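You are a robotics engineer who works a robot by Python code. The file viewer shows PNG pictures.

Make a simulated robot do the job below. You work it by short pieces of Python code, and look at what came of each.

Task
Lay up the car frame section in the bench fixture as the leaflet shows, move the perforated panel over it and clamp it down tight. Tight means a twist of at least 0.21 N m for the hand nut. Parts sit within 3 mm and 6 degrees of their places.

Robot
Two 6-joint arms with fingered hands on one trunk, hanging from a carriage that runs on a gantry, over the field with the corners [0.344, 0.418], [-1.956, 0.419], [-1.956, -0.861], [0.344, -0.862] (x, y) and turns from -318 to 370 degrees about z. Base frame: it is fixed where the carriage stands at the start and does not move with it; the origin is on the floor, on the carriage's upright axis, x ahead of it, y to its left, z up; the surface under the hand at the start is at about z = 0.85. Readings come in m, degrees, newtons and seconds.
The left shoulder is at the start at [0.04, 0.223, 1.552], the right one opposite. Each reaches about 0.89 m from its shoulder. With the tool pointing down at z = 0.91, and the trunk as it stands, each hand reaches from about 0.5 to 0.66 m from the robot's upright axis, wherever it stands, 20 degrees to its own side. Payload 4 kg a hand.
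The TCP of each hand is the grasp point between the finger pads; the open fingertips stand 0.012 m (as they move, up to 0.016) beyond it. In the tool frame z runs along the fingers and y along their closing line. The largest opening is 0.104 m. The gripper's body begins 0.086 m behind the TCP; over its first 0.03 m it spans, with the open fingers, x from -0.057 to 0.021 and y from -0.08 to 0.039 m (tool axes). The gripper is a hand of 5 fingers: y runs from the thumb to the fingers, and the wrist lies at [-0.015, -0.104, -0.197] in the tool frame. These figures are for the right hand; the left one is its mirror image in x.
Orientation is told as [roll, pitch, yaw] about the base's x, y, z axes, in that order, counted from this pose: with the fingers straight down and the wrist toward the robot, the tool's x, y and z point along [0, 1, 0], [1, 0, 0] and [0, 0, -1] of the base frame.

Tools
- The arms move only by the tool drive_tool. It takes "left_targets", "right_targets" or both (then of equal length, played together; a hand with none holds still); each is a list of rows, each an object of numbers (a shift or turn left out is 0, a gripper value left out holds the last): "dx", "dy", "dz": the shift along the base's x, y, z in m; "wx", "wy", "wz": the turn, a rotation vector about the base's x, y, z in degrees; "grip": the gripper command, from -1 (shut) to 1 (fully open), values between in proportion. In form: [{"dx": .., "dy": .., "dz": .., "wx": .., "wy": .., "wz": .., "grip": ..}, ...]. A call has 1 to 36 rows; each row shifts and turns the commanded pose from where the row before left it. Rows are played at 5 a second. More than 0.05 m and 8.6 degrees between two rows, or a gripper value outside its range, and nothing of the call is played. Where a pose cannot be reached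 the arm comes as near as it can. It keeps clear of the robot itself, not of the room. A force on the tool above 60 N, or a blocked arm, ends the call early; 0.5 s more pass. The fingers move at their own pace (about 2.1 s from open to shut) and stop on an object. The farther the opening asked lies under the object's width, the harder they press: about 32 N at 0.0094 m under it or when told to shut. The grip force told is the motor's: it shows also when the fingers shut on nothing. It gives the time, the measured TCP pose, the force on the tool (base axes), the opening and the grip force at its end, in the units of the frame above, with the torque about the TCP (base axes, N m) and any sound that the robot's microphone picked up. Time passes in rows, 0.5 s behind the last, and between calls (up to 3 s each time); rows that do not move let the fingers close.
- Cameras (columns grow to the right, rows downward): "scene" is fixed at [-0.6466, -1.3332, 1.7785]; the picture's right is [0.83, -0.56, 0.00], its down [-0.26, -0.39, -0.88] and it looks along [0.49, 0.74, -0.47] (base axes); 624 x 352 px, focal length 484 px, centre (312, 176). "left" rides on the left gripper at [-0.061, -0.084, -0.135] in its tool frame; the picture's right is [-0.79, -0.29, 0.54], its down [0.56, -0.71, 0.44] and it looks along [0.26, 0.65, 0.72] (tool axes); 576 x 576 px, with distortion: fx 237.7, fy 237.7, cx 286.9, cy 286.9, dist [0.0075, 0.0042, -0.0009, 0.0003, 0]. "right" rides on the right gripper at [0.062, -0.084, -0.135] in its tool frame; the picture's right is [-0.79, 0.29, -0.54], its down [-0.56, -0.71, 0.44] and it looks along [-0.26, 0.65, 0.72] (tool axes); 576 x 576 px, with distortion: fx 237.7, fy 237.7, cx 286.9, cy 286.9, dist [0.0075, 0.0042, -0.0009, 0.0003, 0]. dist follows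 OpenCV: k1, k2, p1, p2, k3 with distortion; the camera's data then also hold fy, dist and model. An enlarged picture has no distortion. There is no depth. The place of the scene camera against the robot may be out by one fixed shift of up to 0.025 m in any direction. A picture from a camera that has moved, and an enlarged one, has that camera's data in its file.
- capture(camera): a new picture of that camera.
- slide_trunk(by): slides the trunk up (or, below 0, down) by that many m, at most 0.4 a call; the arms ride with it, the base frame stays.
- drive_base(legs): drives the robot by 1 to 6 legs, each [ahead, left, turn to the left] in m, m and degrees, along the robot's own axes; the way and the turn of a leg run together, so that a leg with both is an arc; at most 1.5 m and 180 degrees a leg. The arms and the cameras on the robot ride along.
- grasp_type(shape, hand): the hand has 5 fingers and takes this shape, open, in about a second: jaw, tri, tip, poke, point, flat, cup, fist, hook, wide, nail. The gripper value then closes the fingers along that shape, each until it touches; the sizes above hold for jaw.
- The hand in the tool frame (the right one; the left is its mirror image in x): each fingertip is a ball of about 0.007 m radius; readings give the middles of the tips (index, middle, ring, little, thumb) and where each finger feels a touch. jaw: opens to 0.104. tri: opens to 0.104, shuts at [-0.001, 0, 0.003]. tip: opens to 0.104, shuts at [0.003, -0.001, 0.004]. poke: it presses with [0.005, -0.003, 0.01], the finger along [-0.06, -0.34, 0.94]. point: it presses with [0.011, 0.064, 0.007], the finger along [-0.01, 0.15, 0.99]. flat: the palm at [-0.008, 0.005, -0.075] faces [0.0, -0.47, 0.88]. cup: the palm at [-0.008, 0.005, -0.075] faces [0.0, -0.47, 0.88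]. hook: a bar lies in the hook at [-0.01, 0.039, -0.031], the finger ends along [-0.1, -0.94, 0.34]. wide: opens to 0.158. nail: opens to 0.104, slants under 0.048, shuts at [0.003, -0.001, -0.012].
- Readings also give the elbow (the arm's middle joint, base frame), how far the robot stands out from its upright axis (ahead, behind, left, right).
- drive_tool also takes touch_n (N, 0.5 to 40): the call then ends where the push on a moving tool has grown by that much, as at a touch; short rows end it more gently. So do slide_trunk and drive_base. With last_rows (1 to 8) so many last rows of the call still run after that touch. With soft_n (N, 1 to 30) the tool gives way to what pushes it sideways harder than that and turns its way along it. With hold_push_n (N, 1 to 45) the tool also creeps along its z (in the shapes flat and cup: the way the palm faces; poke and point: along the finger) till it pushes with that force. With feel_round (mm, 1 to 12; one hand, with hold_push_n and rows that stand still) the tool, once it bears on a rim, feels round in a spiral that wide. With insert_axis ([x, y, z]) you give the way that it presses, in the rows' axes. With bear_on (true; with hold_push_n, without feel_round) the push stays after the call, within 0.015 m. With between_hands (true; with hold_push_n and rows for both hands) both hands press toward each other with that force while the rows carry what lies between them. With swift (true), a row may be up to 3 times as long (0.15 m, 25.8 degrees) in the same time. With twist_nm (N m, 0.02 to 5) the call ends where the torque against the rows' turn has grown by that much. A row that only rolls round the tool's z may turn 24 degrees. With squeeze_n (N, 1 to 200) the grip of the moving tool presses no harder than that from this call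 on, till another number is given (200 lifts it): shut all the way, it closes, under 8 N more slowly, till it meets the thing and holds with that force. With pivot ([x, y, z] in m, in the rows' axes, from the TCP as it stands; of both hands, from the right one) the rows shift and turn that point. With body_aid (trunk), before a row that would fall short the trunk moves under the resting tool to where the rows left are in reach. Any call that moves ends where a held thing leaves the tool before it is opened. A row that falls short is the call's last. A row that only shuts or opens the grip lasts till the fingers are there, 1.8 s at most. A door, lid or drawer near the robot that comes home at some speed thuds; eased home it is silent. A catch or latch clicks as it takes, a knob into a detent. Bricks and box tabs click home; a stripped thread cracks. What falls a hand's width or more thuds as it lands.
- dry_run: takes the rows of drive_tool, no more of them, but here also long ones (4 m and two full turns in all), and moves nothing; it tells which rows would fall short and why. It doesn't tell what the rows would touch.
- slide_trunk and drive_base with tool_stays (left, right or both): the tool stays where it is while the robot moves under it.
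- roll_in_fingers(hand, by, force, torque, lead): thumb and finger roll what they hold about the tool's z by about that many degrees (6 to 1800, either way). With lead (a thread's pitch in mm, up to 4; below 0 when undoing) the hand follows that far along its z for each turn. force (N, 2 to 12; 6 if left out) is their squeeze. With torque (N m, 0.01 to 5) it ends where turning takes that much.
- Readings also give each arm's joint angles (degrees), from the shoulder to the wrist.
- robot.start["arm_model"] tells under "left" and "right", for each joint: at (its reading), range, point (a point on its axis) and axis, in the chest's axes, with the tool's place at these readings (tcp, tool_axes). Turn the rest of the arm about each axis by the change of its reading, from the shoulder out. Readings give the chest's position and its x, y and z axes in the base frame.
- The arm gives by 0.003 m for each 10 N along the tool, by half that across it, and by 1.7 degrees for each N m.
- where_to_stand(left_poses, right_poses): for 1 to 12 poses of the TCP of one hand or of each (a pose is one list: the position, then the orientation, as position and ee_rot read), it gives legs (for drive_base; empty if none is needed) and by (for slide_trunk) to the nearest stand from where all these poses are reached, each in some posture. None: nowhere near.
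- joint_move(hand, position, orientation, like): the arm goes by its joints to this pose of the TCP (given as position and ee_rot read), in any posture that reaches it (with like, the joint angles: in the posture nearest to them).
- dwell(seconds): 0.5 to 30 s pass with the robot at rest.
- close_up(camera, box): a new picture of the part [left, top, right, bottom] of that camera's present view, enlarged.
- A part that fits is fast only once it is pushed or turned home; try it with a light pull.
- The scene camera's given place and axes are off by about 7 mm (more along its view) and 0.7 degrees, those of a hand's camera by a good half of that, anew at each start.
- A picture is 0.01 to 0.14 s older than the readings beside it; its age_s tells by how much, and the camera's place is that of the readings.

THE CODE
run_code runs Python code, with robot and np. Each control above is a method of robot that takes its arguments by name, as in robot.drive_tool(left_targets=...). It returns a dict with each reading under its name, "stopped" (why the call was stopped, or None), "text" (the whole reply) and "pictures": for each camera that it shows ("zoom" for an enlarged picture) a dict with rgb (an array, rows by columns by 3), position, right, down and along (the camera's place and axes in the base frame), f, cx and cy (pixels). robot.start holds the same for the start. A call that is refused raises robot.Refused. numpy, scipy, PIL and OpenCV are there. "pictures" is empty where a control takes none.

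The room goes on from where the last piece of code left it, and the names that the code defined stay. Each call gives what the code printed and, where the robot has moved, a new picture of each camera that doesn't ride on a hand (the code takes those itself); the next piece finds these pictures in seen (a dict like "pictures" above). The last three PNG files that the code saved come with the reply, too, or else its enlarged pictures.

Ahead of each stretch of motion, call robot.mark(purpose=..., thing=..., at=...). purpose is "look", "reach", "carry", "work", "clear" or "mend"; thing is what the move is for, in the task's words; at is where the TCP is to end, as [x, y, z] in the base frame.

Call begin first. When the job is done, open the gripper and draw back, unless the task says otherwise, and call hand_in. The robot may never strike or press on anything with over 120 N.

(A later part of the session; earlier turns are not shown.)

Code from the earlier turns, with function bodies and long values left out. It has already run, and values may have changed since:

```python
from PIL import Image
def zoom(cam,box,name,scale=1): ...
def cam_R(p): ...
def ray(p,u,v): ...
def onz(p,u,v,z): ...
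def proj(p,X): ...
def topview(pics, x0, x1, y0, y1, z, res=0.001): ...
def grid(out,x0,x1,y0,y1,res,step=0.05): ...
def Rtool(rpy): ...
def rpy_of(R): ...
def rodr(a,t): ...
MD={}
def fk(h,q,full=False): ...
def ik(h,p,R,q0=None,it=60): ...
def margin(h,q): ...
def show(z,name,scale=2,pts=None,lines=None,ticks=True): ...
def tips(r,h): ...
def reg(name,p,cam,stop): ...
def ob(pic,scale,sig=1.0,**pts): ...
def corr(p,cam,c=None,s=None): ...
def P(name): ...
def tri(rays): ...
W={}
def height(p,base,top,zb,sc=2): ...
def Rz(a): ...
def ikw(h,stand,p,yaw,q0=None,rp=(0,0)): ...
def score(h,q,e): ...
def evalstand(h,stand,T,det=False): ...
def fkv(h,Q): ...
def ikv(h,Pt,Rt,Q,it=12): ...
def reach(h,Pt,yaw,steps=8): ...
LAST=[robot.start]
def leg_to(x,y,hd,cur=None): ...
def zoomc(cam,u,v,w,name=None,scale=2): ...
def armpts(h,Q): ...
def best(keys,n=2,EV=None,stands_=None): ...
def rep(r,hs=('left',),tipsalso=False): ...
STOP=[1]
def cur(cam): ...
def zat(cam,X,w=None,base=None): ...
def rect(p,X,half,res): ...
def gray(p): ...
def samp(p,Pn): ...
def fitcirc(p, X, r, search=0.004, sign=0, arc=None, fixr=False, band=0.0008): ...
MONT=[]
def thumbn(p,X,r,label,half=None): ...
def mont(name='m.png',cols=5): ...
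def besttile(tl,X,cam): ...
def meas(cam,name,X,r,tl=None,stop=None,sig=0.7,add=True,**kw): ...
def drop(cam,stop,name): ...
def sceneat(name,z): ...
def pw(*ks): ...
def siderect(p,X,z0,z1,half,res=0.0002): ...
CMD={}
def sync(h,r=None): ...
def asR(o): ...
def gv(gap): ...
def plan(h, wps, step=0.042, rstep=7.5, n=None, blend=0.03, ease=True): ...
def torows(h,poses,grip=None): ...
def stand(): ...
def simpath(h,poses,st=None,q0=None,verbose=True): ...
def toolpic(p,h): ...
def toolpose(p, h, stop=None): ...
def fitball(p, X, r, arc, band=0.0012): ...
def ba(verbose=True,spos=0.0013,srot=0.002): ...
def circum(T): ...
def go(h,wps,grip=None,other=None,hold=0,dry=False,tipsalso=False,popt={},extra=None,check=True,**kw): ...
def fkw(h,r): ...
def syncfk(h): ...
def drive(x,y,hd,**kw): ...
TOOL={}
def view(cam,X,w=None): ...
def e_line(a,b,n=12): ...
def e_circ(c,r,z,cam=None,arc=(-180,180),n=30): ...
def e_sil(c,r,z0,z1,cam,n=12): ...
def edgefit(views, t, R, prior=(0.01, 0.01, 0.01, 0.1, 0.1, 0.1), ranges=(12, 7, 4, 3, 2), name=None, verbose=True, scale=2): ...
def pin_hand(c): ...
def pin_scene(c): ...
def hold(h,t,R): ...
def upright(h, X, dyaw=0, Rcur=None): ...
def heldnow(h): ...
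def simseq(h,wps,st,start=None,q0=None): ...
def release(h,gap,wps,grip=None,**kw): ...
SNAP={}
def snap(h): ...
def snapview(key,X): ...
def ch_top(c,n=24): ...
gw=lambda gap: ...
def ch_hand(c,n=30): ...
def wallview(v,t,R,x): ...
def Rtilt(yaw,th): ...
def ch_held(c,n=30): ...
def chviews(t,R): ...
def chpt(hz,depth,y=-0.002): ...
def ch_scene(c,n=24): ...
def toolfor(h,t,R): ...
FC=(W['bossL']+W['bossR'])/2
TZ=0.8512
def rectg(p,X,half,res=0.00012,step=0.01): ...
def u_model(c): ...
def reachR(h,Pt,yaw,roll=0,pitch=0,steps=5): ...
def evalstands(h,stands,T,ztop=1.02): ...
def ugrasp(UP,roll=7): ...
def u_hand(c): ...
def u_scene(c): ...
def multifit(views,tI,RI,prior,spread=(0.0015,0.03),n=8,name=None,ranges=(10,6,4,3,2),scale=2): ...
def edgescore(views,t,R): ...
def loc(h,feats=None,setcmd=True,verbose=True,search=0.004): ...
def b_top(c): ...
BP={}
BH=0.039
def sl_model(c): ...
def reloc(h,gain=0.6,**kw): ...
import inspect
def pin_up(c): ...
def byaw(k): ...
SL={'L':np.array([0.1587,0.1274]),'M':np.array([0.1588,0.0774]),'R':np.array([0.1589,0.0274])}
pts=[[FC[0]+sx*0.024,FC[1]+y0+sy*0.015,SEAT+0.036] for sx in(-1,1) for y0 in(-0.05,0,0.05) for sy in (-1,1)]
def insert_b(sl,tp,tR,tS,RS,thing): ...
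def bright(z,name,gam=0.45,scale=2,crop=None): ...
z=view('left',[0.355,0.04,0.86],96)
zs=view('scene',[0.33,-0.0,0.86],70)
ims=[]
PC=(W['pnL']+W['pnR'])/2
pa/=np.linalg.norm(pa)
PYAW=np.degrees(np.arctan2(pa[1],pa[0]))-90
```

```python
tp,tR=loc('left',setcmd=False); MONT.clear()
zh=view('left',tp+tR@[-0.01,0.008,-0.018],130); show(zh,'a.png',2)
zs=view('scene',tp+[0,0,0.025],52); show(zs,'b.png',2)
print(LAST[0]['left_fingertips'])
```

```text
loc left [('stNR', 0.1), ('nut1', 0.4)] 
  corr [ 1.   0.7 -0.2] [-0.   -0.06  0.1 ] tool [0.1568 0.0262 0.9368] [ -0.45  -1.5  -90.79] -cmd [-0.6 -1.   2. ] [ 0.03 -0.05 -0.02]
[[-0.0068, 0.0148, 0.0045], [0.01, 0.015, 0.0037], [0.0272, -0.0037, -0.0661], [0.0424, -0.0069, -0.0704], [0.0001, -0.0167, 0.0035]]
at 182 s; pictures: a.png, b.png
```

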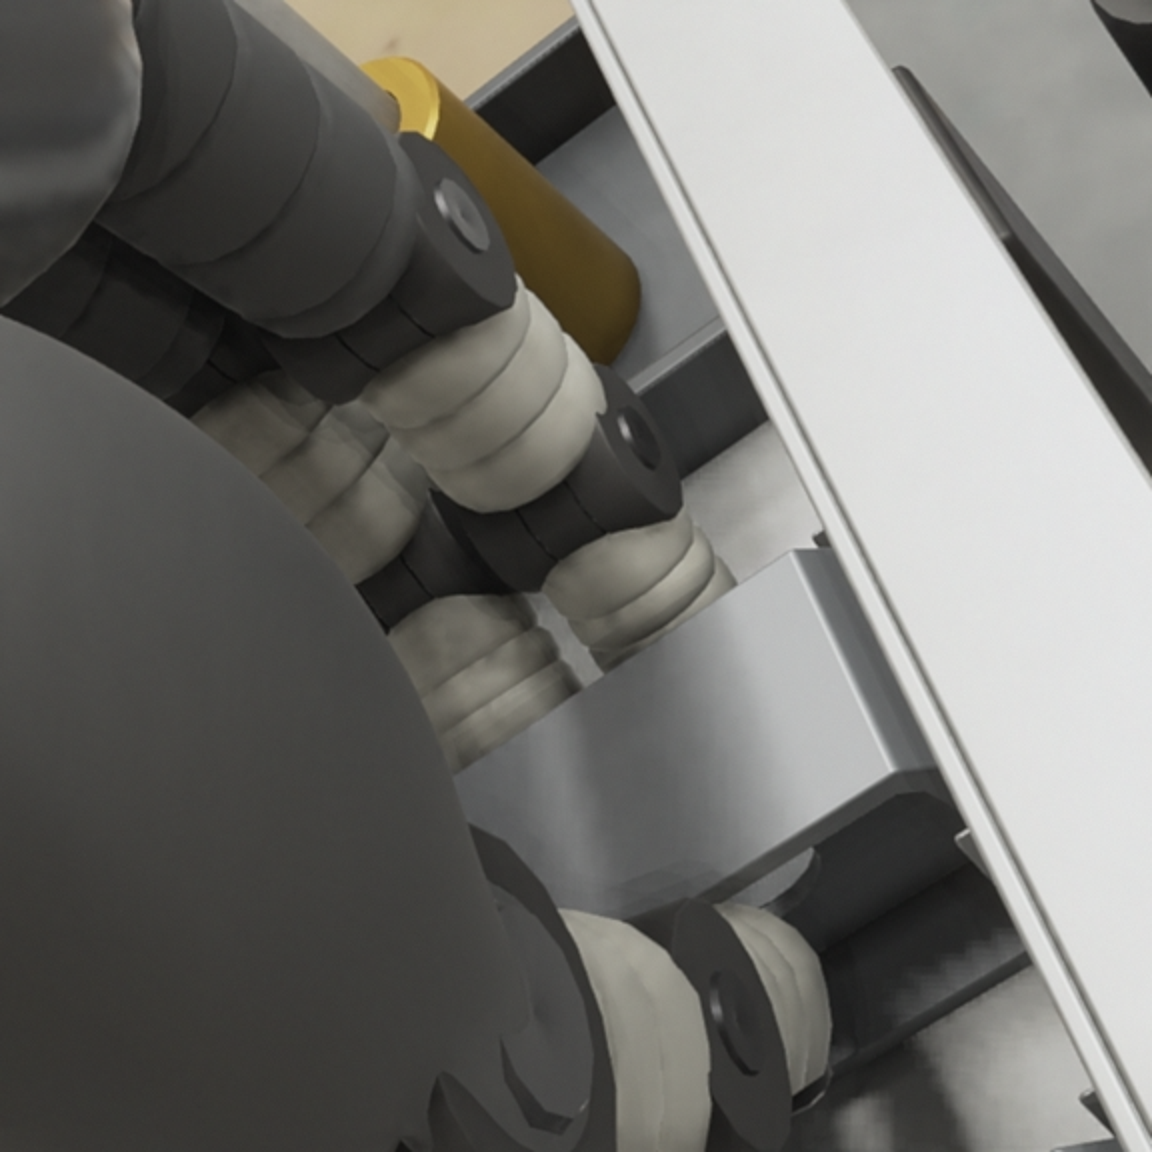

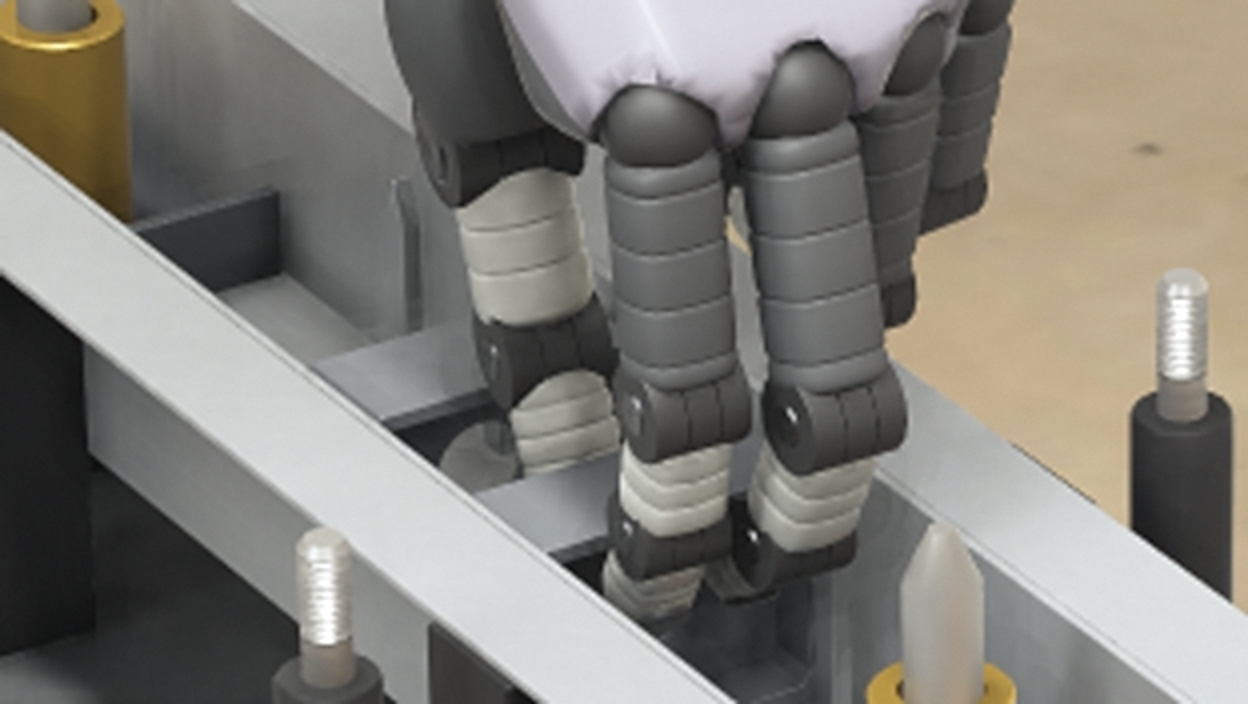

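```python
def px(u,v): return ((u+0.5)/2-0.5,(v+0.5)/2-0.5)
for nm,a,b in [('PIP',(463,214),(634,417)),('DIP',(639,436),(621,537)),('thIP',(738,1022),(494,365))]:
    X=tri([ray(zh,*px(*a)),ray(zs,*px(*b))]); X=X[0] if isinstance(X,tuple) else X
    print(nm,tR.T@(np.array(X)-tp))
```

```text
PIP [-0.0177  0.0317 -0.0327]
DIP [-0.0157  0.0236 -0.0089]
thIP [-0.0086 -0.027  -0.0148]
at 182 s; pictures: none, as the robot has not moved
```

```python
def endpose(h,C,pyaw,phi=40,dyaw=0,inb=0.0167):
    sg=1 if h=='left' else -1
    return np.array(C)+Rz(pyaw)@[0,sg*(0.18-inb),0.002],[0,phi,pyaw+sg*(90-dyaw)]
stands=np.array([[x,y,hd,cz] for x in np.arange(-0.42,-0.05,0.04) for y in np.arange(-0.22,0.16,0.04) for hd in (-30,-20,-10,0,10,20,30) for cz in (1.62,1.552,1.49,1.43,1.37,1.3)])
print(len(stands))
import time; t_=time.time()
EVP={}
for dy in (0,25):
    EV={}
    for h in ('left','right'):
        a=endpose(h,PC,PYAW,40,dy); b=endpose(h,[*FC[:2],0.944],0,40,dy)
        e=evalstands(h,stands,{h[0]+'pick':(a[0],[a[1]]),h[0]+'place':(b[0],[b[1]])},ztop=1.0); EV.update(e)
    EVP[dy]=EV; print(dy,time.time()-t_); best(['lpick','lplace','rpick','rplace'],5); best(['lpick','rpick'],2); best(['lplace','rplace'],2)
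```

```text
4200
0 16.02292513847351
['lpick', 'lplace', 'rpick', 'rplace']
  -42.7 [ -0.26   0.1  -10.     1.49] lplace:4
  -45.1 [ -0.3    0.1  -10.     1.43] 
  -46.2 [ -0.34   0.1  -10.     1.37] 
  -46.2 [ -0.22    0.1   -10.      1.552] lplace:3
  -46.9 [ -0.34   0.14 -10.     1.37] 
['lpick', 'rpick']
  0.6 [ -0.22  -0.02 -10.     1.43] lpick:0 lplace:5 rpick:2
  0.5 [-0.3 -0.1  0.   1.3] lpick:1 rpick:0
['lplace', 'rplace']
  1.7 [-0.42   0.06   0.     1.552] lplace:5 rplace:1
  1.3 [-0.42 -0.02 10.    1.49] lplace:1 rplace:1
25 32.22296690940857
['lpick', 'lplace', 'rpick', 'rplace']
  -40.1 [ -0.26   0.1  -10.     1.49] lplace:5
  -41.7 [ -0.3    0.1  -10.     1.43] 
  -41.9 [ -0.22    0.1   -10.      1.552] lplace:4
  -44.0 [ -0.1    0.14 -20.     1.62] 
  -45.4 [ -0.34   0.1  -10.     1.37] 
['lpick', 'rpick']
  1.1 [-0.26 -0.1   0.    1.37] lpick:1 rpick:5
  0.7 [-0.26 -0.14  0.    1.37] lpick:5 rpick:0
['lplace', 'rplace']
  2.1 [-0.42 -0.02 10.    1.43] lplace:2 rplace:2
  1.7 [-0.34  0.06  0.    1.62] lplace:5 rplace:1
at 182 s; pictures: none, as the robot has not moved
```

```python
def qat(h,p,o,st):
    Rb=Rz(st[2]); Pt=Rb.T@(np.array(p)-[st[0],st[1],st[3]])
    Q,e,sv,mg=reachR(h,Pt[None],np.array([o[2]-st[2]]),o[0],o[1],steps=10); return 'q',Q[0].round(0),'e %.1f sv %.0f m %.0f'%(e[0]*1e3,sv[0]*1e3,mg[0])
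print(MD['left']['rng'],MD['right']['rng'])
for st in ([-0.26,-0.12,0,1.37],[-0.2,-0.12,0,1.43],[-0.15,-0.12,0,1.49],[-0.1,-0.12,0,1.55],[-0.1,-0.12,0,1.43]):
    for h in ('left','right'):
        a=endpose(h,PC,PYAW,40,0); print(st,h,*qat(h,a[0],a[1],st),*qat(h,a[0]+[0,0,0.13],a[1],st))
```

```text
[[ -66.  170.]
 [ -11.  147.]
 [   2.  144.]
 [-164.  164.]
 [-115.  115.]
 [-172.  172.]] [[ -66.  170.]
 [ -11.  147.]
 [   2.  144.]
 [-164.  164.]
 [-115.  115.]
 [-172.  172.]]
[-0.26, -0.12, 0, 1.37] left q [ 44.  -7.  43.  -2. -86.  93.] e 0.0 sv 66 m 4 q [  45.   -9.   64.   -3. -109.   93.] e 0.0 sv 107 m 2
[-0.26, -0.12, 0, 1.37] right q [ 39.  -8.  52.  -3. -90.  97.] e 0.0 sv 85 m 3 q [  42.   -9.   70.   -4. -112.   97.] e 0.0 sv 119 m 2
[-0.2, -0.12, 0, 1.43] left q [ 31.  -8.  54.  -4. -85.  92.] e 0.0 sv 92 m 3 q [  31.  -10.   77.   -6. -108.   91.] e 0.0 sv 133 m 1
[-0.2, -0.12, 0, 1.43] right q [ 27.  -8.  61.  -4. -87.  96.] e 0.0 sv 106 m 3 q [  28.  -10.   82.   -7. -110.   95.] e 0.0 sv 142 m 1
[-0.15, -0.12, 0, 1.49] left q [ 22.  -8.  56.  -4. -78.  91.] e 0.0 sv 97 m 3 q [  21.  -10.   82.   -7. -103.   90.] e 0.0 sv 144 m 1
[-0.15, -0.12, 0, 1.49] right q [ 19.  -8.  61.  -5. -80.  96.] e 0.0 sv 110 m 3 q [  18.  -11.   87.   -8. -104.   94.] e 1.1 sv 149 m 0
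[-0.1, -0.12, 0, 1.55] left q [ 17.  -8.  52.  -5. -69.  91.] e 0.0 sv 93 m 3 q [ 11. -11.  84.  -8. -96.  89.] e 0.0 sv 151 m 0
[-0.1, -0.12, 0, 1.55] right q [ 13.  -8.  58.  -5. -71.  96.] e 0.0 sv 105 m 3 q [  8. -11.  88.  -8. -96.  93.] e 3.8 sv 150 m 0
[-0.1, -0.12, 0, 1.43] left q [ 11. -10.  82.  -7. -94.  89.] e 0.0 sv 149 m 1 q [  16.  -11.  101.  -12. -115.   86.] e 31.6 sv 123 m 0
[-0.1, -0.12, 0, 1.43] right q [  8. -11.  86.  -8. -94.  93.] e 0.6 sv 152 m 0 q [  13.  -11.  105.  -13. -115.   90.] e 41.7 sv 118 m 0
at 182 s; pictures: none, as the robot has not moved
```

```python
def PL(p,o): return [float(x) for x in list(p)+list(o)]
def wts(C,pyaw,dzs,phi=40,dy=0):
    L=[];R_=[]
    for C_,py,dz in zip(C,pyaw,dzs):
        a=endpose('left',C_,py,phi,dy); b=endpose('right',C_,py,phi,dy)
        L.append(PL(a[0]+[0,0,dz],a[1])); R_.append(PL(b[0]+[0,0,dz],b[1]))
    r=robot.where_to_stand(left_poses=L,right_poses=R_); print(r['text'][:400]); return r
FCp=[*FC[:2],0.944]
wts([PC,PC],[PYAW,PYAW],[0,0.11]); wts([FCp,FCp],[0,0],[0,0.04]); r_=wts([PC,PC,FCp,FCp],[PYAW,PYAW,0,0],[0,0.11,0,0.04])
```

```text
legs: None
by: None
legs: None
by: None
legs: None
by: None
at 182 s; pictures: scene
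```

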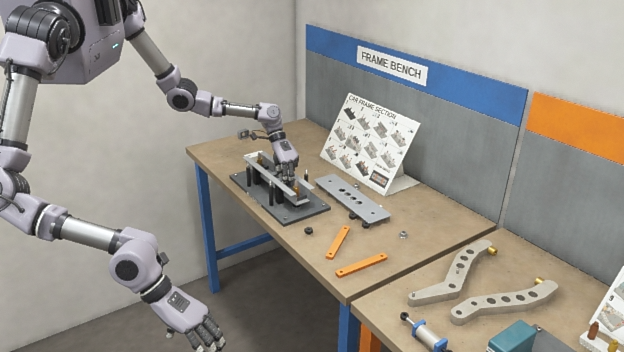

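```python
def tonow(st,p,o):
    n=stand(); Rb=Rz(n[2])@Rz(st[2]).T
    return Rb@(np.array(p)-[st[0],st[1],st[3]])+[n[0],n[1],n[3]],Rb@asR(o)
def dryat(st,L=None,R_=None,n=700):
    args={}; nw=stand()
    for h,P_ in (('left',L),('right',R_)):
        if P_ is None: continue
        sg=1 if h=='left' else -1
        neu=(Rz(nw[2])@[0.5,0.33*sg,-0.45]+[nw[0],nw[1],nw[3]],Rtool([0,0,nw[2]]))
        args[h+'_targets']=torows(h,[neu]+[tonow(st,p,o) for p,o in P_])
    t=robot.dry_run(**args)['text']; i=t.find('left fingertips'); j=t.find('right fingertips'); k=min([x for x in (i,j,n) if x>=0]); print(st,t[:k].strip())
syncfk('right')
for st in ([-0.26,-0.12,0,1.37],[-0.2,-0.12,0,1.43],[-0.15,-0.12,0,1.49],[-0.1,-0.12,0,1.55]):
    a=endpose('left',PC,PYAW); b=endpose('right',PC,PYAW)
    dryat(st,[(a[0]+[0,0,0.05],a[1]),a,(a[0]+[0,0,0.11],a[1])],[(b[0]+[0,0,0.05],b[1]),b,(b[0]+[0,0,0.11],b[1])])
```

```text
[-0.26, -0.12, 0, 1.37] every row is in reach
[-0.2, -0.12, 0, 1.43] every row is in reach
[-0.15, -0.12, 0, 1.49] every row is in reach
[-0.1, -0.12, 0, 1.55] every row is in reach
at 182 s; pictures: scene
```

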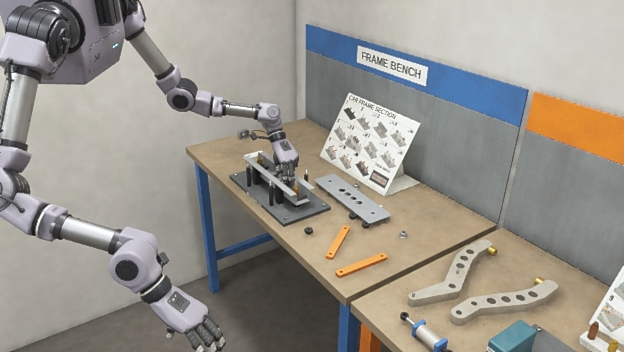

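```python
for st in ([-0.26,-0.12,0,1.43],[-0.2,-0.12,0,1.43],[-0.2,-0.12,0,1.49],[-0.15,-0.12,0,1.49],[-0.12,-0.12,0,1.552]):
    for dy in (0.02,0.04,0.07,0.1):
        b=endpose('right',PC+[0,dy,0],PYAW)
        print(dy,qat('right',b[0]+[0,0,0.11],b[1],st)[1:],end=' ')
        dryat(st,None,[b,(b[0]+[0,0,0.11],b[1])],n=230)
```

```text
0.02 (array([ 39., -10.,  60.,  -5., -99.,  98.]), 'e 0.0 sv 102 m 1') [-0.26, -0.12, 0, 1.43] every row is in reach
0.04 (array([ 39., -11.,  59.,  -7., -98.,  99.]), 'e 21.4 sv 101 m 0') [-0.26, -0.12, 0, 1.43] every row is in reach
0.07 (array([ 39., -11.,  58.,  -9., -98., 101.]), 'e 63.9 sv 99 m 0') [-0.26, -0.12, 0, 1.43] every row is in reach
0.1 (array([ 39., -11.,  57., -12., -97., 103.]), 'e 106.3 sv 98 m 0') [-0.26, -0.12, 0, 1.43] every row is in reach
0.02 (array([  27.,  -11.,   79.,   -9., -106.,   96.]), 'e 20.9 sv 138 m 0') [-0.2, -0.12, 0, 1.43] every row is in reach
0.04 (array([  28.,  -11.,   78.,  -11., -106.,   97.]), 'e 52.5 sv 137 m 0') [-0.2, -0.12, 0, 1.43] right hand would fall short: row 3 (row 3: the arm would meet the robot's body; short by 0.03 m and 0.0 degrees; the last pose is in reach with the trunk moved by 0.05 m; with body_aid the robot looks for a place from which the ro
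0.07 (array([  28.,  -11.,   77.,  -14., -105.,   98.]), 'e 99.9 sv 137 m 0') [-0.2, -0.12, 0, 1.43] right hand would fall short: row 2, 3 (row 2: the arm would meet the robot's body; short by 0.098 m and 37.0 degrees; no clear posture reaches the last pose from here; it does with the tool turned by [12.0, -9.0, 0.0] degrees abou
0.1 (array([  28.,  -11.,   77.,  -18., -105.,   99.]), 'e 147.4 sv 137 m 0') [-0.2, -0.12, 0, 1.43] right hand would fall short: row 2, 3 (row 2: the arm would meet the robot's body; short by 0.144 m and 49.0 degrees; no clear posture reaches the last pose from here; it does with the tool turned by [12.0, -9.0, 0.0] degrees abou
0.02 (array([ 26., -11.,  70.,  -7., -96.,  97.]), 'e 6.4 sv 123 m 0') [-0.2, -0.12, 0, 1.49] every row is in reach
0.04 (array([ 26., -11.,  69.,  -9., -95.,  98.]), 'e 36.7 sv 123 m 0') [-0.2, -0.12, 0, 1.49] every row is in reach
0.07 (array([ 26., -11.,  68., -13., -95.,  99.]), 'e 82.0 sv 122 m 0') [-0.2, -0.12, 0, 1.49] right hand would fall short: row 3 (row 3: the arm would meet the robot's body; short by 0.065 m and 0.0 degrees; no clear posture reaches the last pose from here; it does with the tool turned by [12.0, -9.0, 0.0] degrees about th
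0.1 (array([ 26., -11.,  67., -16., -95., 101.]), 'e 127.3 sv 121 m 0') [-0.2, -0.12, 0, 1.49] right hand would fall short: row 2, 3 (row 2: the arm would meet the robot's body; short by 0.148 m and 46.0 degrees; no clear posture reaches the last pose from here; it does with the tool turned by [12.0, -9.0, 0.0] degrees abou
0.02 (array([  17.,  -11.,   83.,  -10., -100.,   95.]), 'e 28.9 sv 148 m 0') [-0.15, -0.12, 0, 1.49] right hand would fall short: row 3 (row 3: the arm would meet the robot's body; short by 0.072 m and 0.0 degrees; no clear posture reaches the last pose from here; it does with the tool turned by [12.0, -9.0, 0.0] degrees about th
0.04 (array([  17.,  -11.,   82.,  -13., -100.,   95.]), 'e 61.7 sv 148 m 0') [-0.15, -0.12, 0, 1.49] right hand would fall short: row 2, 3 (row 2: the arm would meet the robot's body; short by 0.052 m and 19.0 degrees; no clear posture reaches the last pose from here; it does with the tool turned by [12.0, -9.0, 0.0] degrees abou
0.07 (array([ 17., -11.,  82., -16., -99.,  96.]), 'e 111.0 sv 147 m 0') [-0.15, -0.12, 0, 1.49] right hand would fall short: row 2, 3 (row 2: the arm would meet the robot's body; short by 0.114 m and 39.0 degrees; no clear posture reaches the last pose from here; it does with the tool turned by [12.0, -9.0, 0.0] degrees abou
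0.1 (array([ 17., -11.,  81., -20., -99.,  97.]), 'e 160.5 sv 147 m 0') [-0.15, -0.12, 0, 1.49] right hand would fall short: row 2, 3 (row 2: the arm would meet the robot's body; short by 0.156 m and 49.0 degrees; no clear posture reaches the last pose from here; it does with the tool turned by [12.0, -9.0, 0.0] degrees abou
0.02 (array([ 12., -11.,  79.,  -9., -91.,  95.]), 'e 21.8 sv 144 m 0') [-0.12, -0.12, 0, 1.552] right hand would fall short: row 3 (row 3: the arm would meet the robot's body; short by 0.053 m and 0.0 degrees; no clear posture reaches the last pose from here; it does with the tool turned by [12.0, -9.0, 0.0] degrees about th
0.04 (array([ 12., -11.,  78., -12., -90.,  96.]), 'e 54.0 sv 144 m 0') [-0.12, -0.12, 0, 1.552] right hand would fall short: row 2, 3 (row 2: the arm would meet the robot's body; short by 0.025 m and 8.0 degrees; no clear posture reaches the last pose from here; it does with the tool turned by [12.0, -9.0, 0.0] degrees about
0.07 (array([ 12., -11.,  77., -16., -90.,  97.]), 'e 102.2 sv 143 m 0') [-0.12, -0.12, 0, 1.552] right hand would fall short: row 2, 3 (row 2: the arm would meet the robot's body; short by 0.119 m and 36.0 degrees; no clear posture reaches the last pose from here; it does with the tool turned by [12.0, -9.0, 0.0] degrees abou
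0.1 (array([ 12., -11.,  77., -20., -89.,  98.]), 'e 150.6 sv 142 m 0') [-0.12, -0.12, 0, 1.552] right hand would fall short: row 2, 3 (row 2: the arm would meet the robot's body; short by 0.167 m and 47.0 degrees; no clear posture reaches the last pose from here; it does with the tool turned by [12.0, -9.0, 0.0] degrees abou
at 182 s; pictures: scene
```

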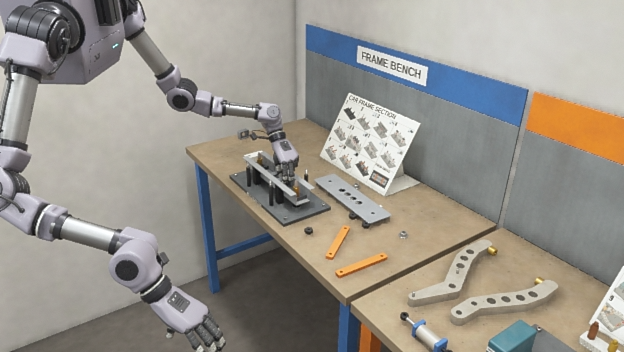

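```python
stands=np.array([[x,y,hd,cz] for x in np.arange(-0.46,-0.1,0.03) for y in np.arange(0.02,0.36,0.03) for hd in (-50,-40,-30,-20,-10,0,10) for cz in (1.552,1.49,1.43)])
T={'b3':(BP[3][0]+[0,0,0.036],[98]),'L':(np.array([*SL['L'],0.936]),[-90]),'L+':(np.array([*SL['L'],0.936]),[90])}
EV=evalstands('left',stands,T)
for cz in (1.552,1.49,1.43):
    m=stands[:,3]==cz; E_={k:v[m] for k,v in EV.items()}
    best(['b3','L'],3,E_,stands[m]); best(['b3','L+'],2,E_,stands[m])
```

```text
['b3', 'L']
  18.0 [ -0.19    0.08  -30.      1.552] b3:17 L:18
  17.5 [ -0.28    0.2   -40.      1.552] b3:18 L:17
  16.3 [ -0.13    0.02  -20.      1.552] b3:20 L:16
['b3', 'L+']
  0.9 [ -0.34    0.29  -50.      1.552] b3:9 L:22 L+:0
  0.6 [ -0.34    0.32  -50.      1.552] b3:12 L:18 L+:0
['b3', 'L']
  17.3 [ -0.22   0.05 -20.     1.49] b3:22 L:17
  17.0 [ -0.28   0.14 -30.     1.49] b3:18 L:16
  16.1 [ -0.34   0.23 -40.     1.49] b3:16 L:20
['b3', 'L+']
  -13.3 [ -0.4    0.35 -50.     1.49] b3:12 L:22
  -14.6 [ -0.4    0.26 -40.     1.49] L:20
['b3', 'L']
  15.1 [ -0.28   0.05 -20.     1.43] b3:17 L:15
  14.4 [ -0.34   0.14 -30.     1.43] b3:14 L:18
  13.7 [ -0.34   0.11 -30.     1.43] b3:13 L:23
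['b3', 'L+']
  -14.4 [ -0.46   0.35 -50.     1.43] L:28
  -15.4 [ -0.43   0.29 -40.     1.43] b3:3 L:20
at 182 s; pictures: none, as the robot has not moved
```

```python
stands2=np.array([[x,y,hd,cz] for x in np.arange(-0.5,-0.1,0.04) for y in np.arange(-0.25,0.3,0.04) for hd in (-10,0,10,20,30,40,50,60) for cz in (1.552,1.49,1.43)])
bc1=(W['b1F']+W['b1N'])/2; bc2=(W['b2F']+W['b2N'])/2
ya=lambda a,b: np.degrees(np.arctan2(*(W[a]-W[b])[[1,0]]))
by1=ya('b1F','b1N'); by2=ya('b2F','b2N'); print(bc1,by1,bc2,by2)
YS=[-30,0,30,60,90]
T={'c1':(W['col1'],YS),'c2':(W['col2'],YS),'pL':(np.array([0.159,0.212,0.957]),YS),'pR':(np.array([0.159,-0.057,0.957]),YS),
 'B1':(bc1,[by1+90]),'B1-':(bc1,[by1-90]),'B2':(bc2,[by2+90]),'B2-':(bc2,[by2-90]),'BL':(np.array([0.159,0.162,0.955]),[90]),'BR':(np.array([0.159,-0.008,0.955]),[90]),
 'n1':(W['nut1'],YS),'n2':(W['nut2'],YS),'n3':(W['nut3'],YS)}
for k in ('stNL','stFL','stFR','stNR'): T[k]=(W[k],YS)
t_=time.time(); EV2=evalstands('right',stands2,T,ztop=1.01); print(time.time()-t_)
for cz in (1.552,1.49,1.43):
    m=stands2[:,3]==cz; E_={k:v[m] for k,v in EV2.items()}
    best(['c1','c2','pL','pR','B1','B2','BL','BR','n1','n2','n3','stNL','stFL','stFR','stNR'],3,E_,stands2[m])
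```

```text
[ 0.1585 -0.3078  0.8618] 34.5928446283784 [ 0.1471 -0.4421  0.8618] -3.352893157536464
178.33244729042053
['c1', 'c2', 'pL', 'pR', 'B1', 'B2', 'BL', 'BR', 'n1', 'n2', 'n3', 'stNL', 'stFL', 'stFR', 'stNR']
  -29.3 [-0.34  -0.05  40.     1.552] pL:2 pR:34 B1:5 B1-:28 B2-:18 BL:6 BR:27 n1:20 n2:28 n3:30 stFL:13 stFR:31 stNR:21
  -30.8 [-0.34  -0.09  40.     1.552] pR:28 B1:13 B1-:24 B2-:20 BL:3 BR:21 n1:26 n2:25 n3:31 stFL:9 stFR:26 stNR:15
  -35.9 [-0.34  -0.25  50.     1.552] c2:15 pR:19 B1:29 B1-:15 B2-:3 BR:14 n1:27 n2:24 n3:27 stFR:20 stNR:5
['c1', 'c2', 'pL', 'pR', 'B1', 'B2', 'BL', 'BR', 'n1', 'n2', 'n3', 'stNL', 'stFL', 'stFR', 'stNR']
  -27.9 [-0.38 -0.09 40.    1.49] c2:9 pL:2 pR:35 B1:12 B1-:16 BL:6 BR:26 n1:19 n2:34 n3:36 stFL:12 stFR:30 stNR:20
  -28.1 [-0.34  0.03 30.    1.49] pR:31 B1:10 B1-:20 BL:3 BR:30 n1:20 n2:36 n3:37 stFL:10 stFR:31 stNR:20
  -30.2 [-0.3   0.07 30.    1.49] c1:6 c2:9 pR:24 B1:2 BL:5 BR:24 n1:16 n2:35 n3:20 stFL:12 stFR:36 stNR:13
['c1', 'c2', 'pL', 'pR', 'B1', 'B2', 'BL', 'BR', 'n1', 'n2', 'n3', 'stNL', 'stFL', 'stFR', 'stNR']
  -31.9 [-0.42 -0.01 30.    1.43] pL:0 pR:31 B1:5 B1-:16 B2-:4 BL:5 BR:22 n1:21 n2:36 n3:37 stFL:10 stFR:27 stNR:21
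  -32.2 [-0.38  0.03 30.    1.43] c2:2 pL:0 pR:31 B1:10 BL:7 BR:27 n1:14 n2:32 n3:29 stFL:12 stFR:33 stNR:18
  -33.3 [-0.42 -0.05 30.    1.43] pR:25 B1:13 B1-:12 B2-:5 BL:1 BR:20 n1:18 n2:33 n3:39 stFL:7 stFR:24 stNR:17
at 182 s; pictures: none, as the robot has not moved
```

```python
def dryok(st,L=None,R_=None):
    args={}; nw=stand()
    for h,P_ in (('left',L),('right',R_)):
        if P_ is None: continue
        sg=1 if h=='left' else -1
        neu=(Rz(nw[2])@[0.5,0.33*sg,-0.45]+[nw[0],nw[1],nw[3]],Rtool([0,0,nw[2]]))
        args[h+'_targets']=torows(h,[neu]+[tonow(st,p,o) for p,o in P_])
    return 'every row is in reach' in robot.dry_run(**args)['text']
for st in ([-0.15,-0.113,-2.5,1.552],[-0.17,-0.113,-2.5,1.552],[-0.185,-0.113,-2.5,1.552],[-0.21,-0.112,-2.5,1.49],[-0.23,-0.112,-2.5,1.49],[-0.27,-0.11,-2.5,1.43]):
    st[1]=PC[1]+(PC[0]-st[0])*np.tan(np.radians(2.5))
    a=endpose('left',PC,PYAW); b=endpose('right',PC,PYAW)
    print(np.round(st,3),qat('left',*a,st)[1:],qat('left',a[0]+[0,0,0.115],a[1],st)[1:])
    out=[]
    for dy in (0,0.015,0.03,0.05,0.08):
        b=endpose('right',PC+[0,dy,0],PYAW); out.append((dy,dryok(st,None,[b]),dryok(st,None,[b,(b[0]+[0,0,0.115],b[1])])))
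    print('   ',out)
```

```text
[-0.15  -0.099 -2.5    1.552] (array([ 28.,  -7.,  35.,  -4., -62.,  95.]), 'e 0.0 sv 54 m 4') (array([ 19.,  -9.,  71.,  -6., -90.,  93.]), 'e 0.0 sv 127 m 2')
    [(0, True, True), (0.015, True, True), (0.03, True, False), (0.05, True, False), (0.08, False, False)]
[-0.17  -0.098 -2.5    1.552] (array([ 37.,  -7.,  17.,  -3., -54.,  96.]), 'e 0.0 sv 15 m 4') (array([ 23.,  -9.,  65.,  -5., -88.,  93.]), 'e 0.0 sv 116 m 2')
    [(0, True, True), (0.015, True, True), (0.03, True, True), (0.05, True, False), (0.08, False, False)]
[-0.185 -0.097 -2.5    1.552] (array([ 35.,  -7.,  23.,  -3., -58.,  96.]), 'e 13.4 sv 27 m 4') (array([ 26.,  -8.,  61.,  -5., -86.,  94.]), 'e 0.0 sv 106 m 3')
    [(0, False, False), (0.015, False, False), (0.03, False, False), (0.05, False, False), (0.08, False, False)]
[-0.21  -0.096 -2.5    1.49 ] (array([ 37.,  -7.,  32.,  -3., -69.,  95.]), 'e 0.0 sv 46 m 4') (array([ 30.,  -9.,  66.,  -5., -95.,  94.]), 'e 0.0 sv 113 m 2')
    [(0, True, True), (0.015, True, True), (0.03, True, True), (0.05, True, True), (0.08, True, False)]
[-0.23  -0.095 -2.5    1.49 ] (array([ 54.,  -7.,   2.,  -1., -51.,  96.]), 'e 52.9 sv 17 m 0') (array([ 34.,  -8.,  59.,  -4., -93.,  94.]), 'e 0.0 sv 99 m 3')
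    [(0, False, False), (0.015, False, False), (0.03, False, False), (0.05, False, False), (0.08, False, False)]
[-0.27  -0.093 -2.5    1.43 ] (array([ 61.,  -7.,   2.,  -0., -57.,  96.]), 'e 49.1 sv 17 m 0') (array([ 43.,  -8.,  54.,  -3., -97.,  95.]), 'e 0.0 sv 88 m 3')
    [(0, False, False), (0.015, False, False), (0.03, False, False), (0.05, False, False), (0.08, False, False)]
at 182 s; pictures: scene
```

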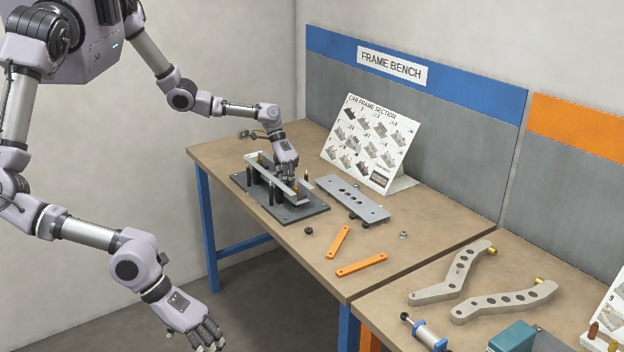

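```python
ST3=[-0.22,0.06,-21,1.49]
c=CMD['left'][0]; Rc=CMD['left'][1]; k=3; yw=byaw(3)+180; Rg=Rtool([0,0,yw]); hv=BP[k][0]*[1,1,0]+[0,0,0.925]-Rg@[0.001,0,0]
pre=tonow(ST3,hv+[-0.004,-0.01,0.035],Rg); print(pre[0],rpy_of(pre[1]))
wps=[(c+[0,0,0.045],Rc),([0.158,c[1]+0.06,1.012],Rtool([0,0,-80])),([0.175,0.38,1.022],Rtool([0,0,30])),pre]
s_,q,ps=simseq('left',wps,stand()); print(s_,q.round(0))
s_,q,ps=simseq('left',[(hv,Rg),(hv-[0,0,0.037],Rg)],ST3,(hv+[-0.004,-0.01,0.035],Rg),q); print(s_,q.round(0))
w2=[(ps[0]+[0,0,0.06],Rg),([0.22,0.42,1.025],Rtool([0,0,45])),([0.16,SL['L'][1]+0.05,1.028],Rtool([0,0,-82])),([*SL['L'],1.0],Rtool([0,0,-90])),([*SL['L'],0.936],None)]
s_,q,_=simseq('left',w2,ST3,ps,q); print(s_,q.round(0))
print(dryok(ST3,[(hv,Rg),ps]+[(p,o if o is not None else Rtool([0,0,-90])) for p,o in w2]))
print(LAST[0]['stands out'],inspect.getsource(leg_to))
```

```text
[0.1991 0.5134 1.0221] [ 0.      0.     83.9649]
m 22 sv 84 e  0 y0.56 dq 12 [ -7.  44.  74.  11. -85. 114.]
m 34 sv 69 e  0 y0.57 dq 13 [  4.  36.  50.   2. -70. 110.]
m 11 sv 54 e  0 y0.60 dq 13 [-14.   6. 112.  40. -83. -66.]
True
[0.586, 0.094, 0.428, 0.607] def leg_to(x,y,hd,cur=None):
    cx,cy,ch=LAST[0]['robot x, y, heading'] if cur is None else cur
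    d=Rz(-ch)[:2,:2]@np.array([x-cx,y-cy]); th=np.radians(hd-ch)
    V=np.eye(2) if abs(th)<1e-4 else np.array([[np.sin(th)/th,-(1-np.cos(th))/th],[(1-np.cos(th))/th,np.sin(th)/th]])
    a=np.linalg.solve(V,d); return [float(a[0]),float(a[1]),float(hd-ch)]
at 182 s; pictures: scene
```

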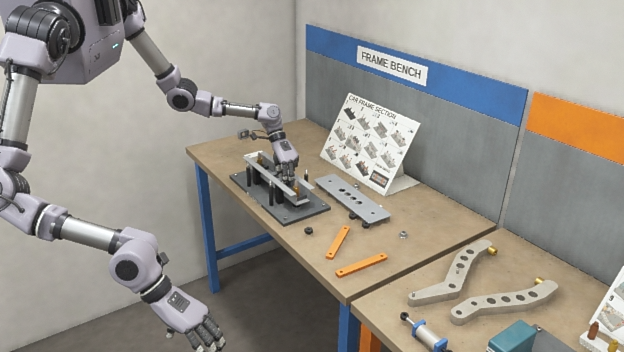

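```python
for ST in ([-0.25,0.09,-25,1.49],[-0.28,0.13,-29,1.49],[-0.26,0.07,-23,1.49]):
    pre=tonow(ST,hv+[-0.004,-0.01,0.035],Rg)
    wps=[(c+[0,0,0.045],Rc),([0.158,c[1]+0.06,1.012],Rtool([0,0,-80])),([0.175,0.38,1.022],Rtool([0,0,30])),pre]
    s1_,q,ps=simseq('left',wps,stand())
    s2_,q,ps=simseq('left',[(hv,Rg),(hv-[0,0,0.037],Rg)],ST,(hv+[-0.004,-0.01,0.035],Rg),q)
    s3_,q,_=simseq('left',w2,ST,ps,q); print(ST,s1_,'|',s2_,'|',s3_,q.round(0))
```

```text
[-0.25, 0.09, -25, 1.49] m 22 sv 82 e  0 y0.56 dq 12 | m 32 sv 67 e  0 y0.57 dq 13 | m 13 sv 61 e  0 y0.62 dq 13 [-11.   7. 110.  40. -81. -63.]
[-0.28, 0.13, -29, 1.49] m 22 sv 81 e  0 y0.56 dq 12 | m 30 sv 65 e  0 y0.58 dq 13 | m 15 sv 72 e  0 y0.63 dq 13 [ -7.   7. 106.  38. -80. -60.]
[-0.26, 0.07, -23, 1.49] m 22 sv 79 e  0 y0.56 dq 12 | m 35 sv 47 e  0 y0.57 dq 15 | m 15 sv 61 e  0 y0.60 dq 15 [ -9.   9. 108.  42. -82. -64.]
at 182 s; pictures: none, as the robot has not moved
```

```python
ST3=[-0.25,0.09,-25,1.49]
pre=tonow(ST3,hv+[-0.004,-0.01,0.035],Rg)
wps=[(c+[0,0,0.045],Rc),([0.158,c[1]+0.06,1.012],Rtool([0,0,-80])),([0.175,0.38,1.022],Rtool([0,0,30])),pre]
n=len(plan('left',wps,blend=0.02))
robot.mark(purpose='reach',thing='third bulkhead',at=hv.tolist())
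r=release('left',0.031,wps,grip=[None]*4+[gv(0.038)]*(n-4),popt=dict(blend=0.02))
r=drive(*ST3[:3])
r=robot.slide_trunk(by=1.49-r['chest position'][2]); rep(r,('left','right')); STOP[0]+=1; syncfk('left'); syncfk('right')
r=go('left',[(hv,Rg)],popt=dict(step=0.02))
tp,tR=reloc('left')
z=view('left',BP[k][0]+[0,0,0.025],140)
BF=multifit([(z,b_top)],BP[k][0],Rz(yw),prior=(0.003,0.003,0.0004,1e-4,1e-4,0.03),name='a.png')
zs=view('scene',[0.159,0.08,0.93]); show(zs,'b.png',2)
```

```text
sim left: margin 22.4 sv 82 err 0.0 ymax 0.564 dq 12 q [ -7.  45.  73.  13. -86. 117.]
t 188.7 stopped: None | base [-0.4318, 0.1044, -35.0] chest z 1.552
  left [0.1905, 0.521, 1.0245] [0.0, 0.2, 88.0] F [0.8, 1.2, 0.6] T [-0.02, 0.02, -0.02] gap 0.0344 grip 0.0
  extra {"left joints allow a turn about the tool's z of": [90.0, -50.0]}
t 190.5 stopped: None | base [-0.2444, 0.0891, -25.3] chest z 1.5522
  left [0.2928, 0.608, 1.0235] [0.1, 0.2, 97.9] F [-0.1, -0.4, 0.0] T [0.01, 0.03, 0.05] gap 0.0344 grip 0.1
  right [-0.1218, -0.5542, 0.9754] [0.0, -0.1, -39.9] F [0.3, 0.7, -0.2] T [-0.03, 0.01, 0.03] gap 0.1038 grip 0.2
t 191.8 stopped: None | base [-0.2462, 0.0898, -25.3] chest z 1.4896
  left [0.2937, 0.6064, 0.9611] [0.1, 0.2, 97.9] F [0.6, 0.4, -0.6] T [-0.03, 0.02, -0.01] gap 0.0344 grip 0.0
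  right [-0.1206, -0.5549, 0.9131] [0.0, -0.1, -39.9] F [-0.5, 1.0, 0.5] T [0.01, 0.03, 0.04] gap 0.1038 grip 0.0
sim left: margin 29.4 sv 81 err 0.0 ymax 0.579 dq 4 q [ -4.  41.  64.   9. -80. 115.]
t 193.1 stopped: None | base [-0.2462, 0.0898, -25.3] chest z 1.4896
  left [0.2908, 0.621, 0.9254] [0.2, 0.2, 97.9] F [0.7, 0.5, 0.2] T [0.0, 0.01, 0.01] gap 0.0344 grip 0.1
  extra {"left joints allow a turn about the tool's z of": [90.0, -40.0]}
  fk-cmd mm [-2.   2.2 -0.3]
loc left [] 
  corr [0. 0. 0.] [0. 0. 0.] tool [0.2919 0.6206 0.9259] [ 0.11  0.06 97.79] -cmd [-1.   1.9  0.9] [ 0.11  0.06 -0.18]
scores [237.6, 235.8, 230.7, 229.8, 201.1, 199.9, 199.6, 198.6]
fit t [0.2939 0.6193 0.8514] rpy [ 0.    0.   97.98] inl ['47/70'] sd [0.06 0.09 0.2 ] [0.01 0.01 0.13]
at 193 s; pictures: scene, a.png, b.png
```

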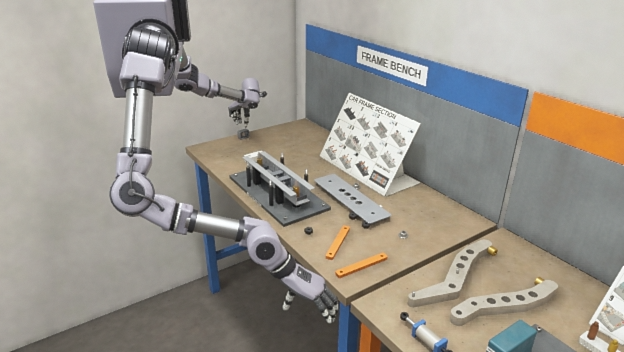

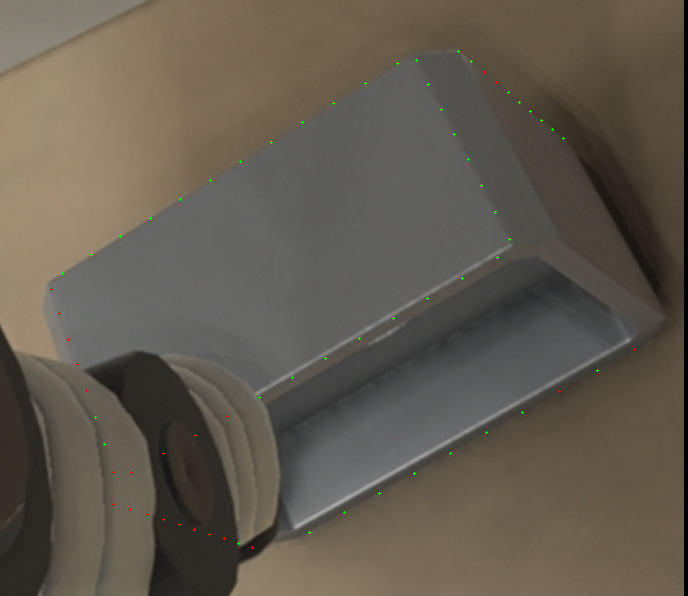

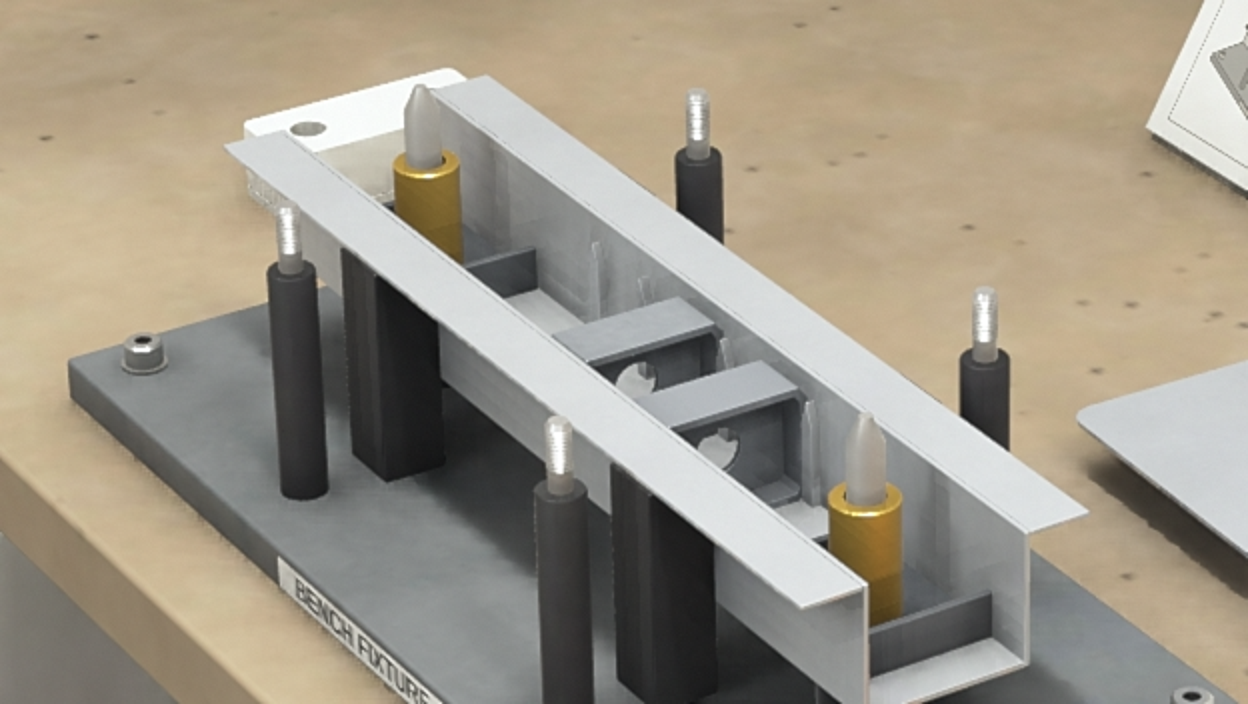

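```python
X=np.array([0.2936,0.6193,0.8513]); Rg=Rtool([0,0,98]); g=X+[0,0,BH-0.0056]-Rg@[0.001,0,0.003]
robot.mark(purpose='reach',thing='third bulkhead',at=g.tolist())
r=go('left',[(g,Rg)],popt=dict(step=0.02),extra=[dict(grip=gv(0.012)),dict()],tipsalso=True)
TOOL['left']=(CMD['left'][0].copy(),CMD['left'][1].copy()); hold('left',X*[1,1,0]+[0,0,TZ],Rz(98))
hv,Rp=toolfor('left',[*SL['L'],0.951],Rz(-90+0.07)); c=CMD['left'][0]
wps=[(c+[0,0,0.06],Rg),([0.22,0.42,1.027],Rtool([0,0,45])),([hv[0]+0.003,hv[1]+0.02,1.03],Rtool([0,0,-84])),(hv+[0,0,0.018],Rp),(hv,Rp)]
go('left',wps,dry=True,popt=dict(blend=0.02))
P_=plan('left',wps,blend=0.02); print(np.array([[*p,rpy_of(R)[2]] for p,R in P_[-14:]]).round(3))
```

```text
sim left: margin 36.4 sv 69 err 0.0 ymax 0.574 dq 5 q [  3.  37.  51.   4. -72. 113.]
t 195.7 stopped: None | base [-0.2462, 0.0898, -25.3] chest z 1.4896
  left [0.2942, 0.6179, 0.8876] [0.0, -0.1, 97.9] F [0.1, -0.3, -0.2] T [-0.01, 0.0, 0.02] gap 0.0195 grip 9.2
   tips [[-0.007, 0.0163, 0.0045], [0.01, 0.0165, 0.0033], [0.0266, -0.0074, -0.0613], [0.042, -0.0103, -0.0669], [0.0008, -0.017, 0.0038]] q [2.9, 36.6, 0.0, 50.5, 3.5, -72.2, 113.5]
  extra {'left_mean force': [0.12, -0.1, -0.27], 'left_touch': [[-0.0063, 0.0109, 0.0036], [0.0104, 0.0104, 0.003], None, None, [0.0003, -0.011, 0.0035]], 'right_mean force': [-0.08, -0.29, -0.12], "left joints allow a turn about the tool's z of": [80.0, -20.0]}
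  fk-cmd mm [ 0.3 -0.1  0.1]
held [0.001  0.     0.0365] axis in tool [ 0.  0. -1.]
sim left: margin 11.7 sv 62 err 0.0 ymax 0.626 dq 12 q [-12.   8. 120.  40. -88. -56.]
29 rows; every row is in reach
left fingertips at the last pose, as now bent (base frame): [[0.15, 0.11, 0.983], [0.167, 0.11, 0.984], [0.183, 0.133, 1.049], [0.199, 0.136, 1.054], [0.157, 0.143, 0.984]]
[[  0.198   0.317   1.028  -3.941]
 [  0.194   0.301   1.028 -11.159]
 [  0.191   0.286   1.028 -18.376]
 [  0.188   0.271   1.029 -25.594]
 [  0.184   0.256   1.029 -32.812]
 [  0.181   0.24    1.029 -40.03 ]
 [  0.178   0.225   1.029 -47.248]
 [  0.174   0.21    1.029 -54.466]
 [  0.171   0.195   1.029 -61.684]
 [  0.168   0.179   1.03  -68.902]
 [  0.164   0.164   1.03  -76.119]
 [  0.161   0.15    1.027 -83.337]
 [  0.158   0.128   1.002 -89.93 ]
 [  0.158   0.127   0.987 -89.93 ]]
at 196 s; pictures: scene
```

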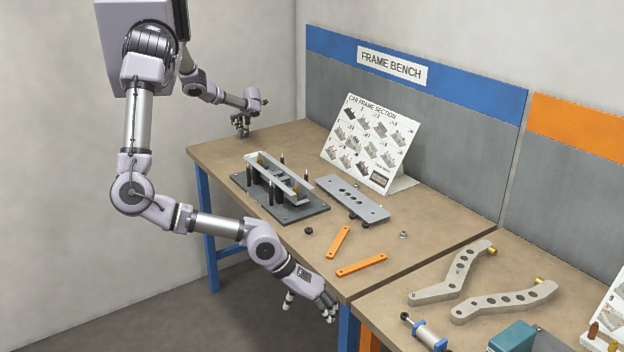

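```python
robot.mark(purpose='carry',thing='third bulkhead',at=hv.tolist())
r=go('left',wps,popt=dict(blend=0.02))
MONT.clear(); tp,tR=loc('left',setcmd=False); MONT.clear()
t0,R0s=heldnow('left'); print(t0)
z=view('left',t0+[0,0,0.02],170); zs=view('scene',t0+[0,0,0.02])
tS,RS=multifit([(z,b_top),(zs,b_top)],t0,R0s,prior=(0.002,0.002,0.001,0.05,0.05,0.03),name='a.png',n=10)
lines=[np.array([[FC[0]+sx*w,FC[1]+yy,0.943] for yy in np.linspace(-0.1,0.15,5)]) for sx in (-1,1) for w in (0.027,0.05)]
show(z,'b.png',2,pts=pts,lines=lines)
print(RS[:,2])
```

```text
sim left: margin 11.7 sv 62 err 0.0 ymax 0.626 dq 12 q [-12.   8. 120.  40. -88. -56.]
t 202.1 stopped: None | base [-0.2462, 0.0898, -25.3] chest z 1.4896
  left [0.159, 0.1246, 0.9865] [0.0, -0.2, -90.0] F [0.7, -0.8, -1.1] T [-0.01, -0.02, -0.03] gap 0.0196 grip 9.3
  extra {'left_touch': [[-0.0068, 0.011, 0.0039], [0.0096, 0.0107, 0.0043], None, None, [0.0, -0.011, 0.0017]], "left joints allow a turn about the tool's z of": [40.0, -40.0]}
  fk-cmd mm [ 1.6 -1.5 -1.2]
loc left [('stNL', 0.0), ('stNR', 0.2), ('nut1', 0.6)] 
  corr [ 0.3  0.6 -0.1] [-0.08 -0.04  0.07] tool [0.1589 0.1238 0.9874] [  0.03  -0.22 -90.03] -cmd [ 1.2 -3.6 -0.1] [ 0.03 -0.22 -0.1 ]
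[0.16   0.1237 0.9509]
scores [776.3, 776.2, 776.1, 776.0, 775.7, 734.4, 708.7, 621.6, 565.3, 456.5]
fit t [0.1594 0.1248 0.9494] rpy [ -1.06   2.21 -89.03] inl ['40/70', '51/70'] sd [0.06 0.05 0.06] [0.1  0.1  0.13]
[ 0.0191 -0.0383  0.9991]
at 202 s; pictures: scene, a.png, b.png
```

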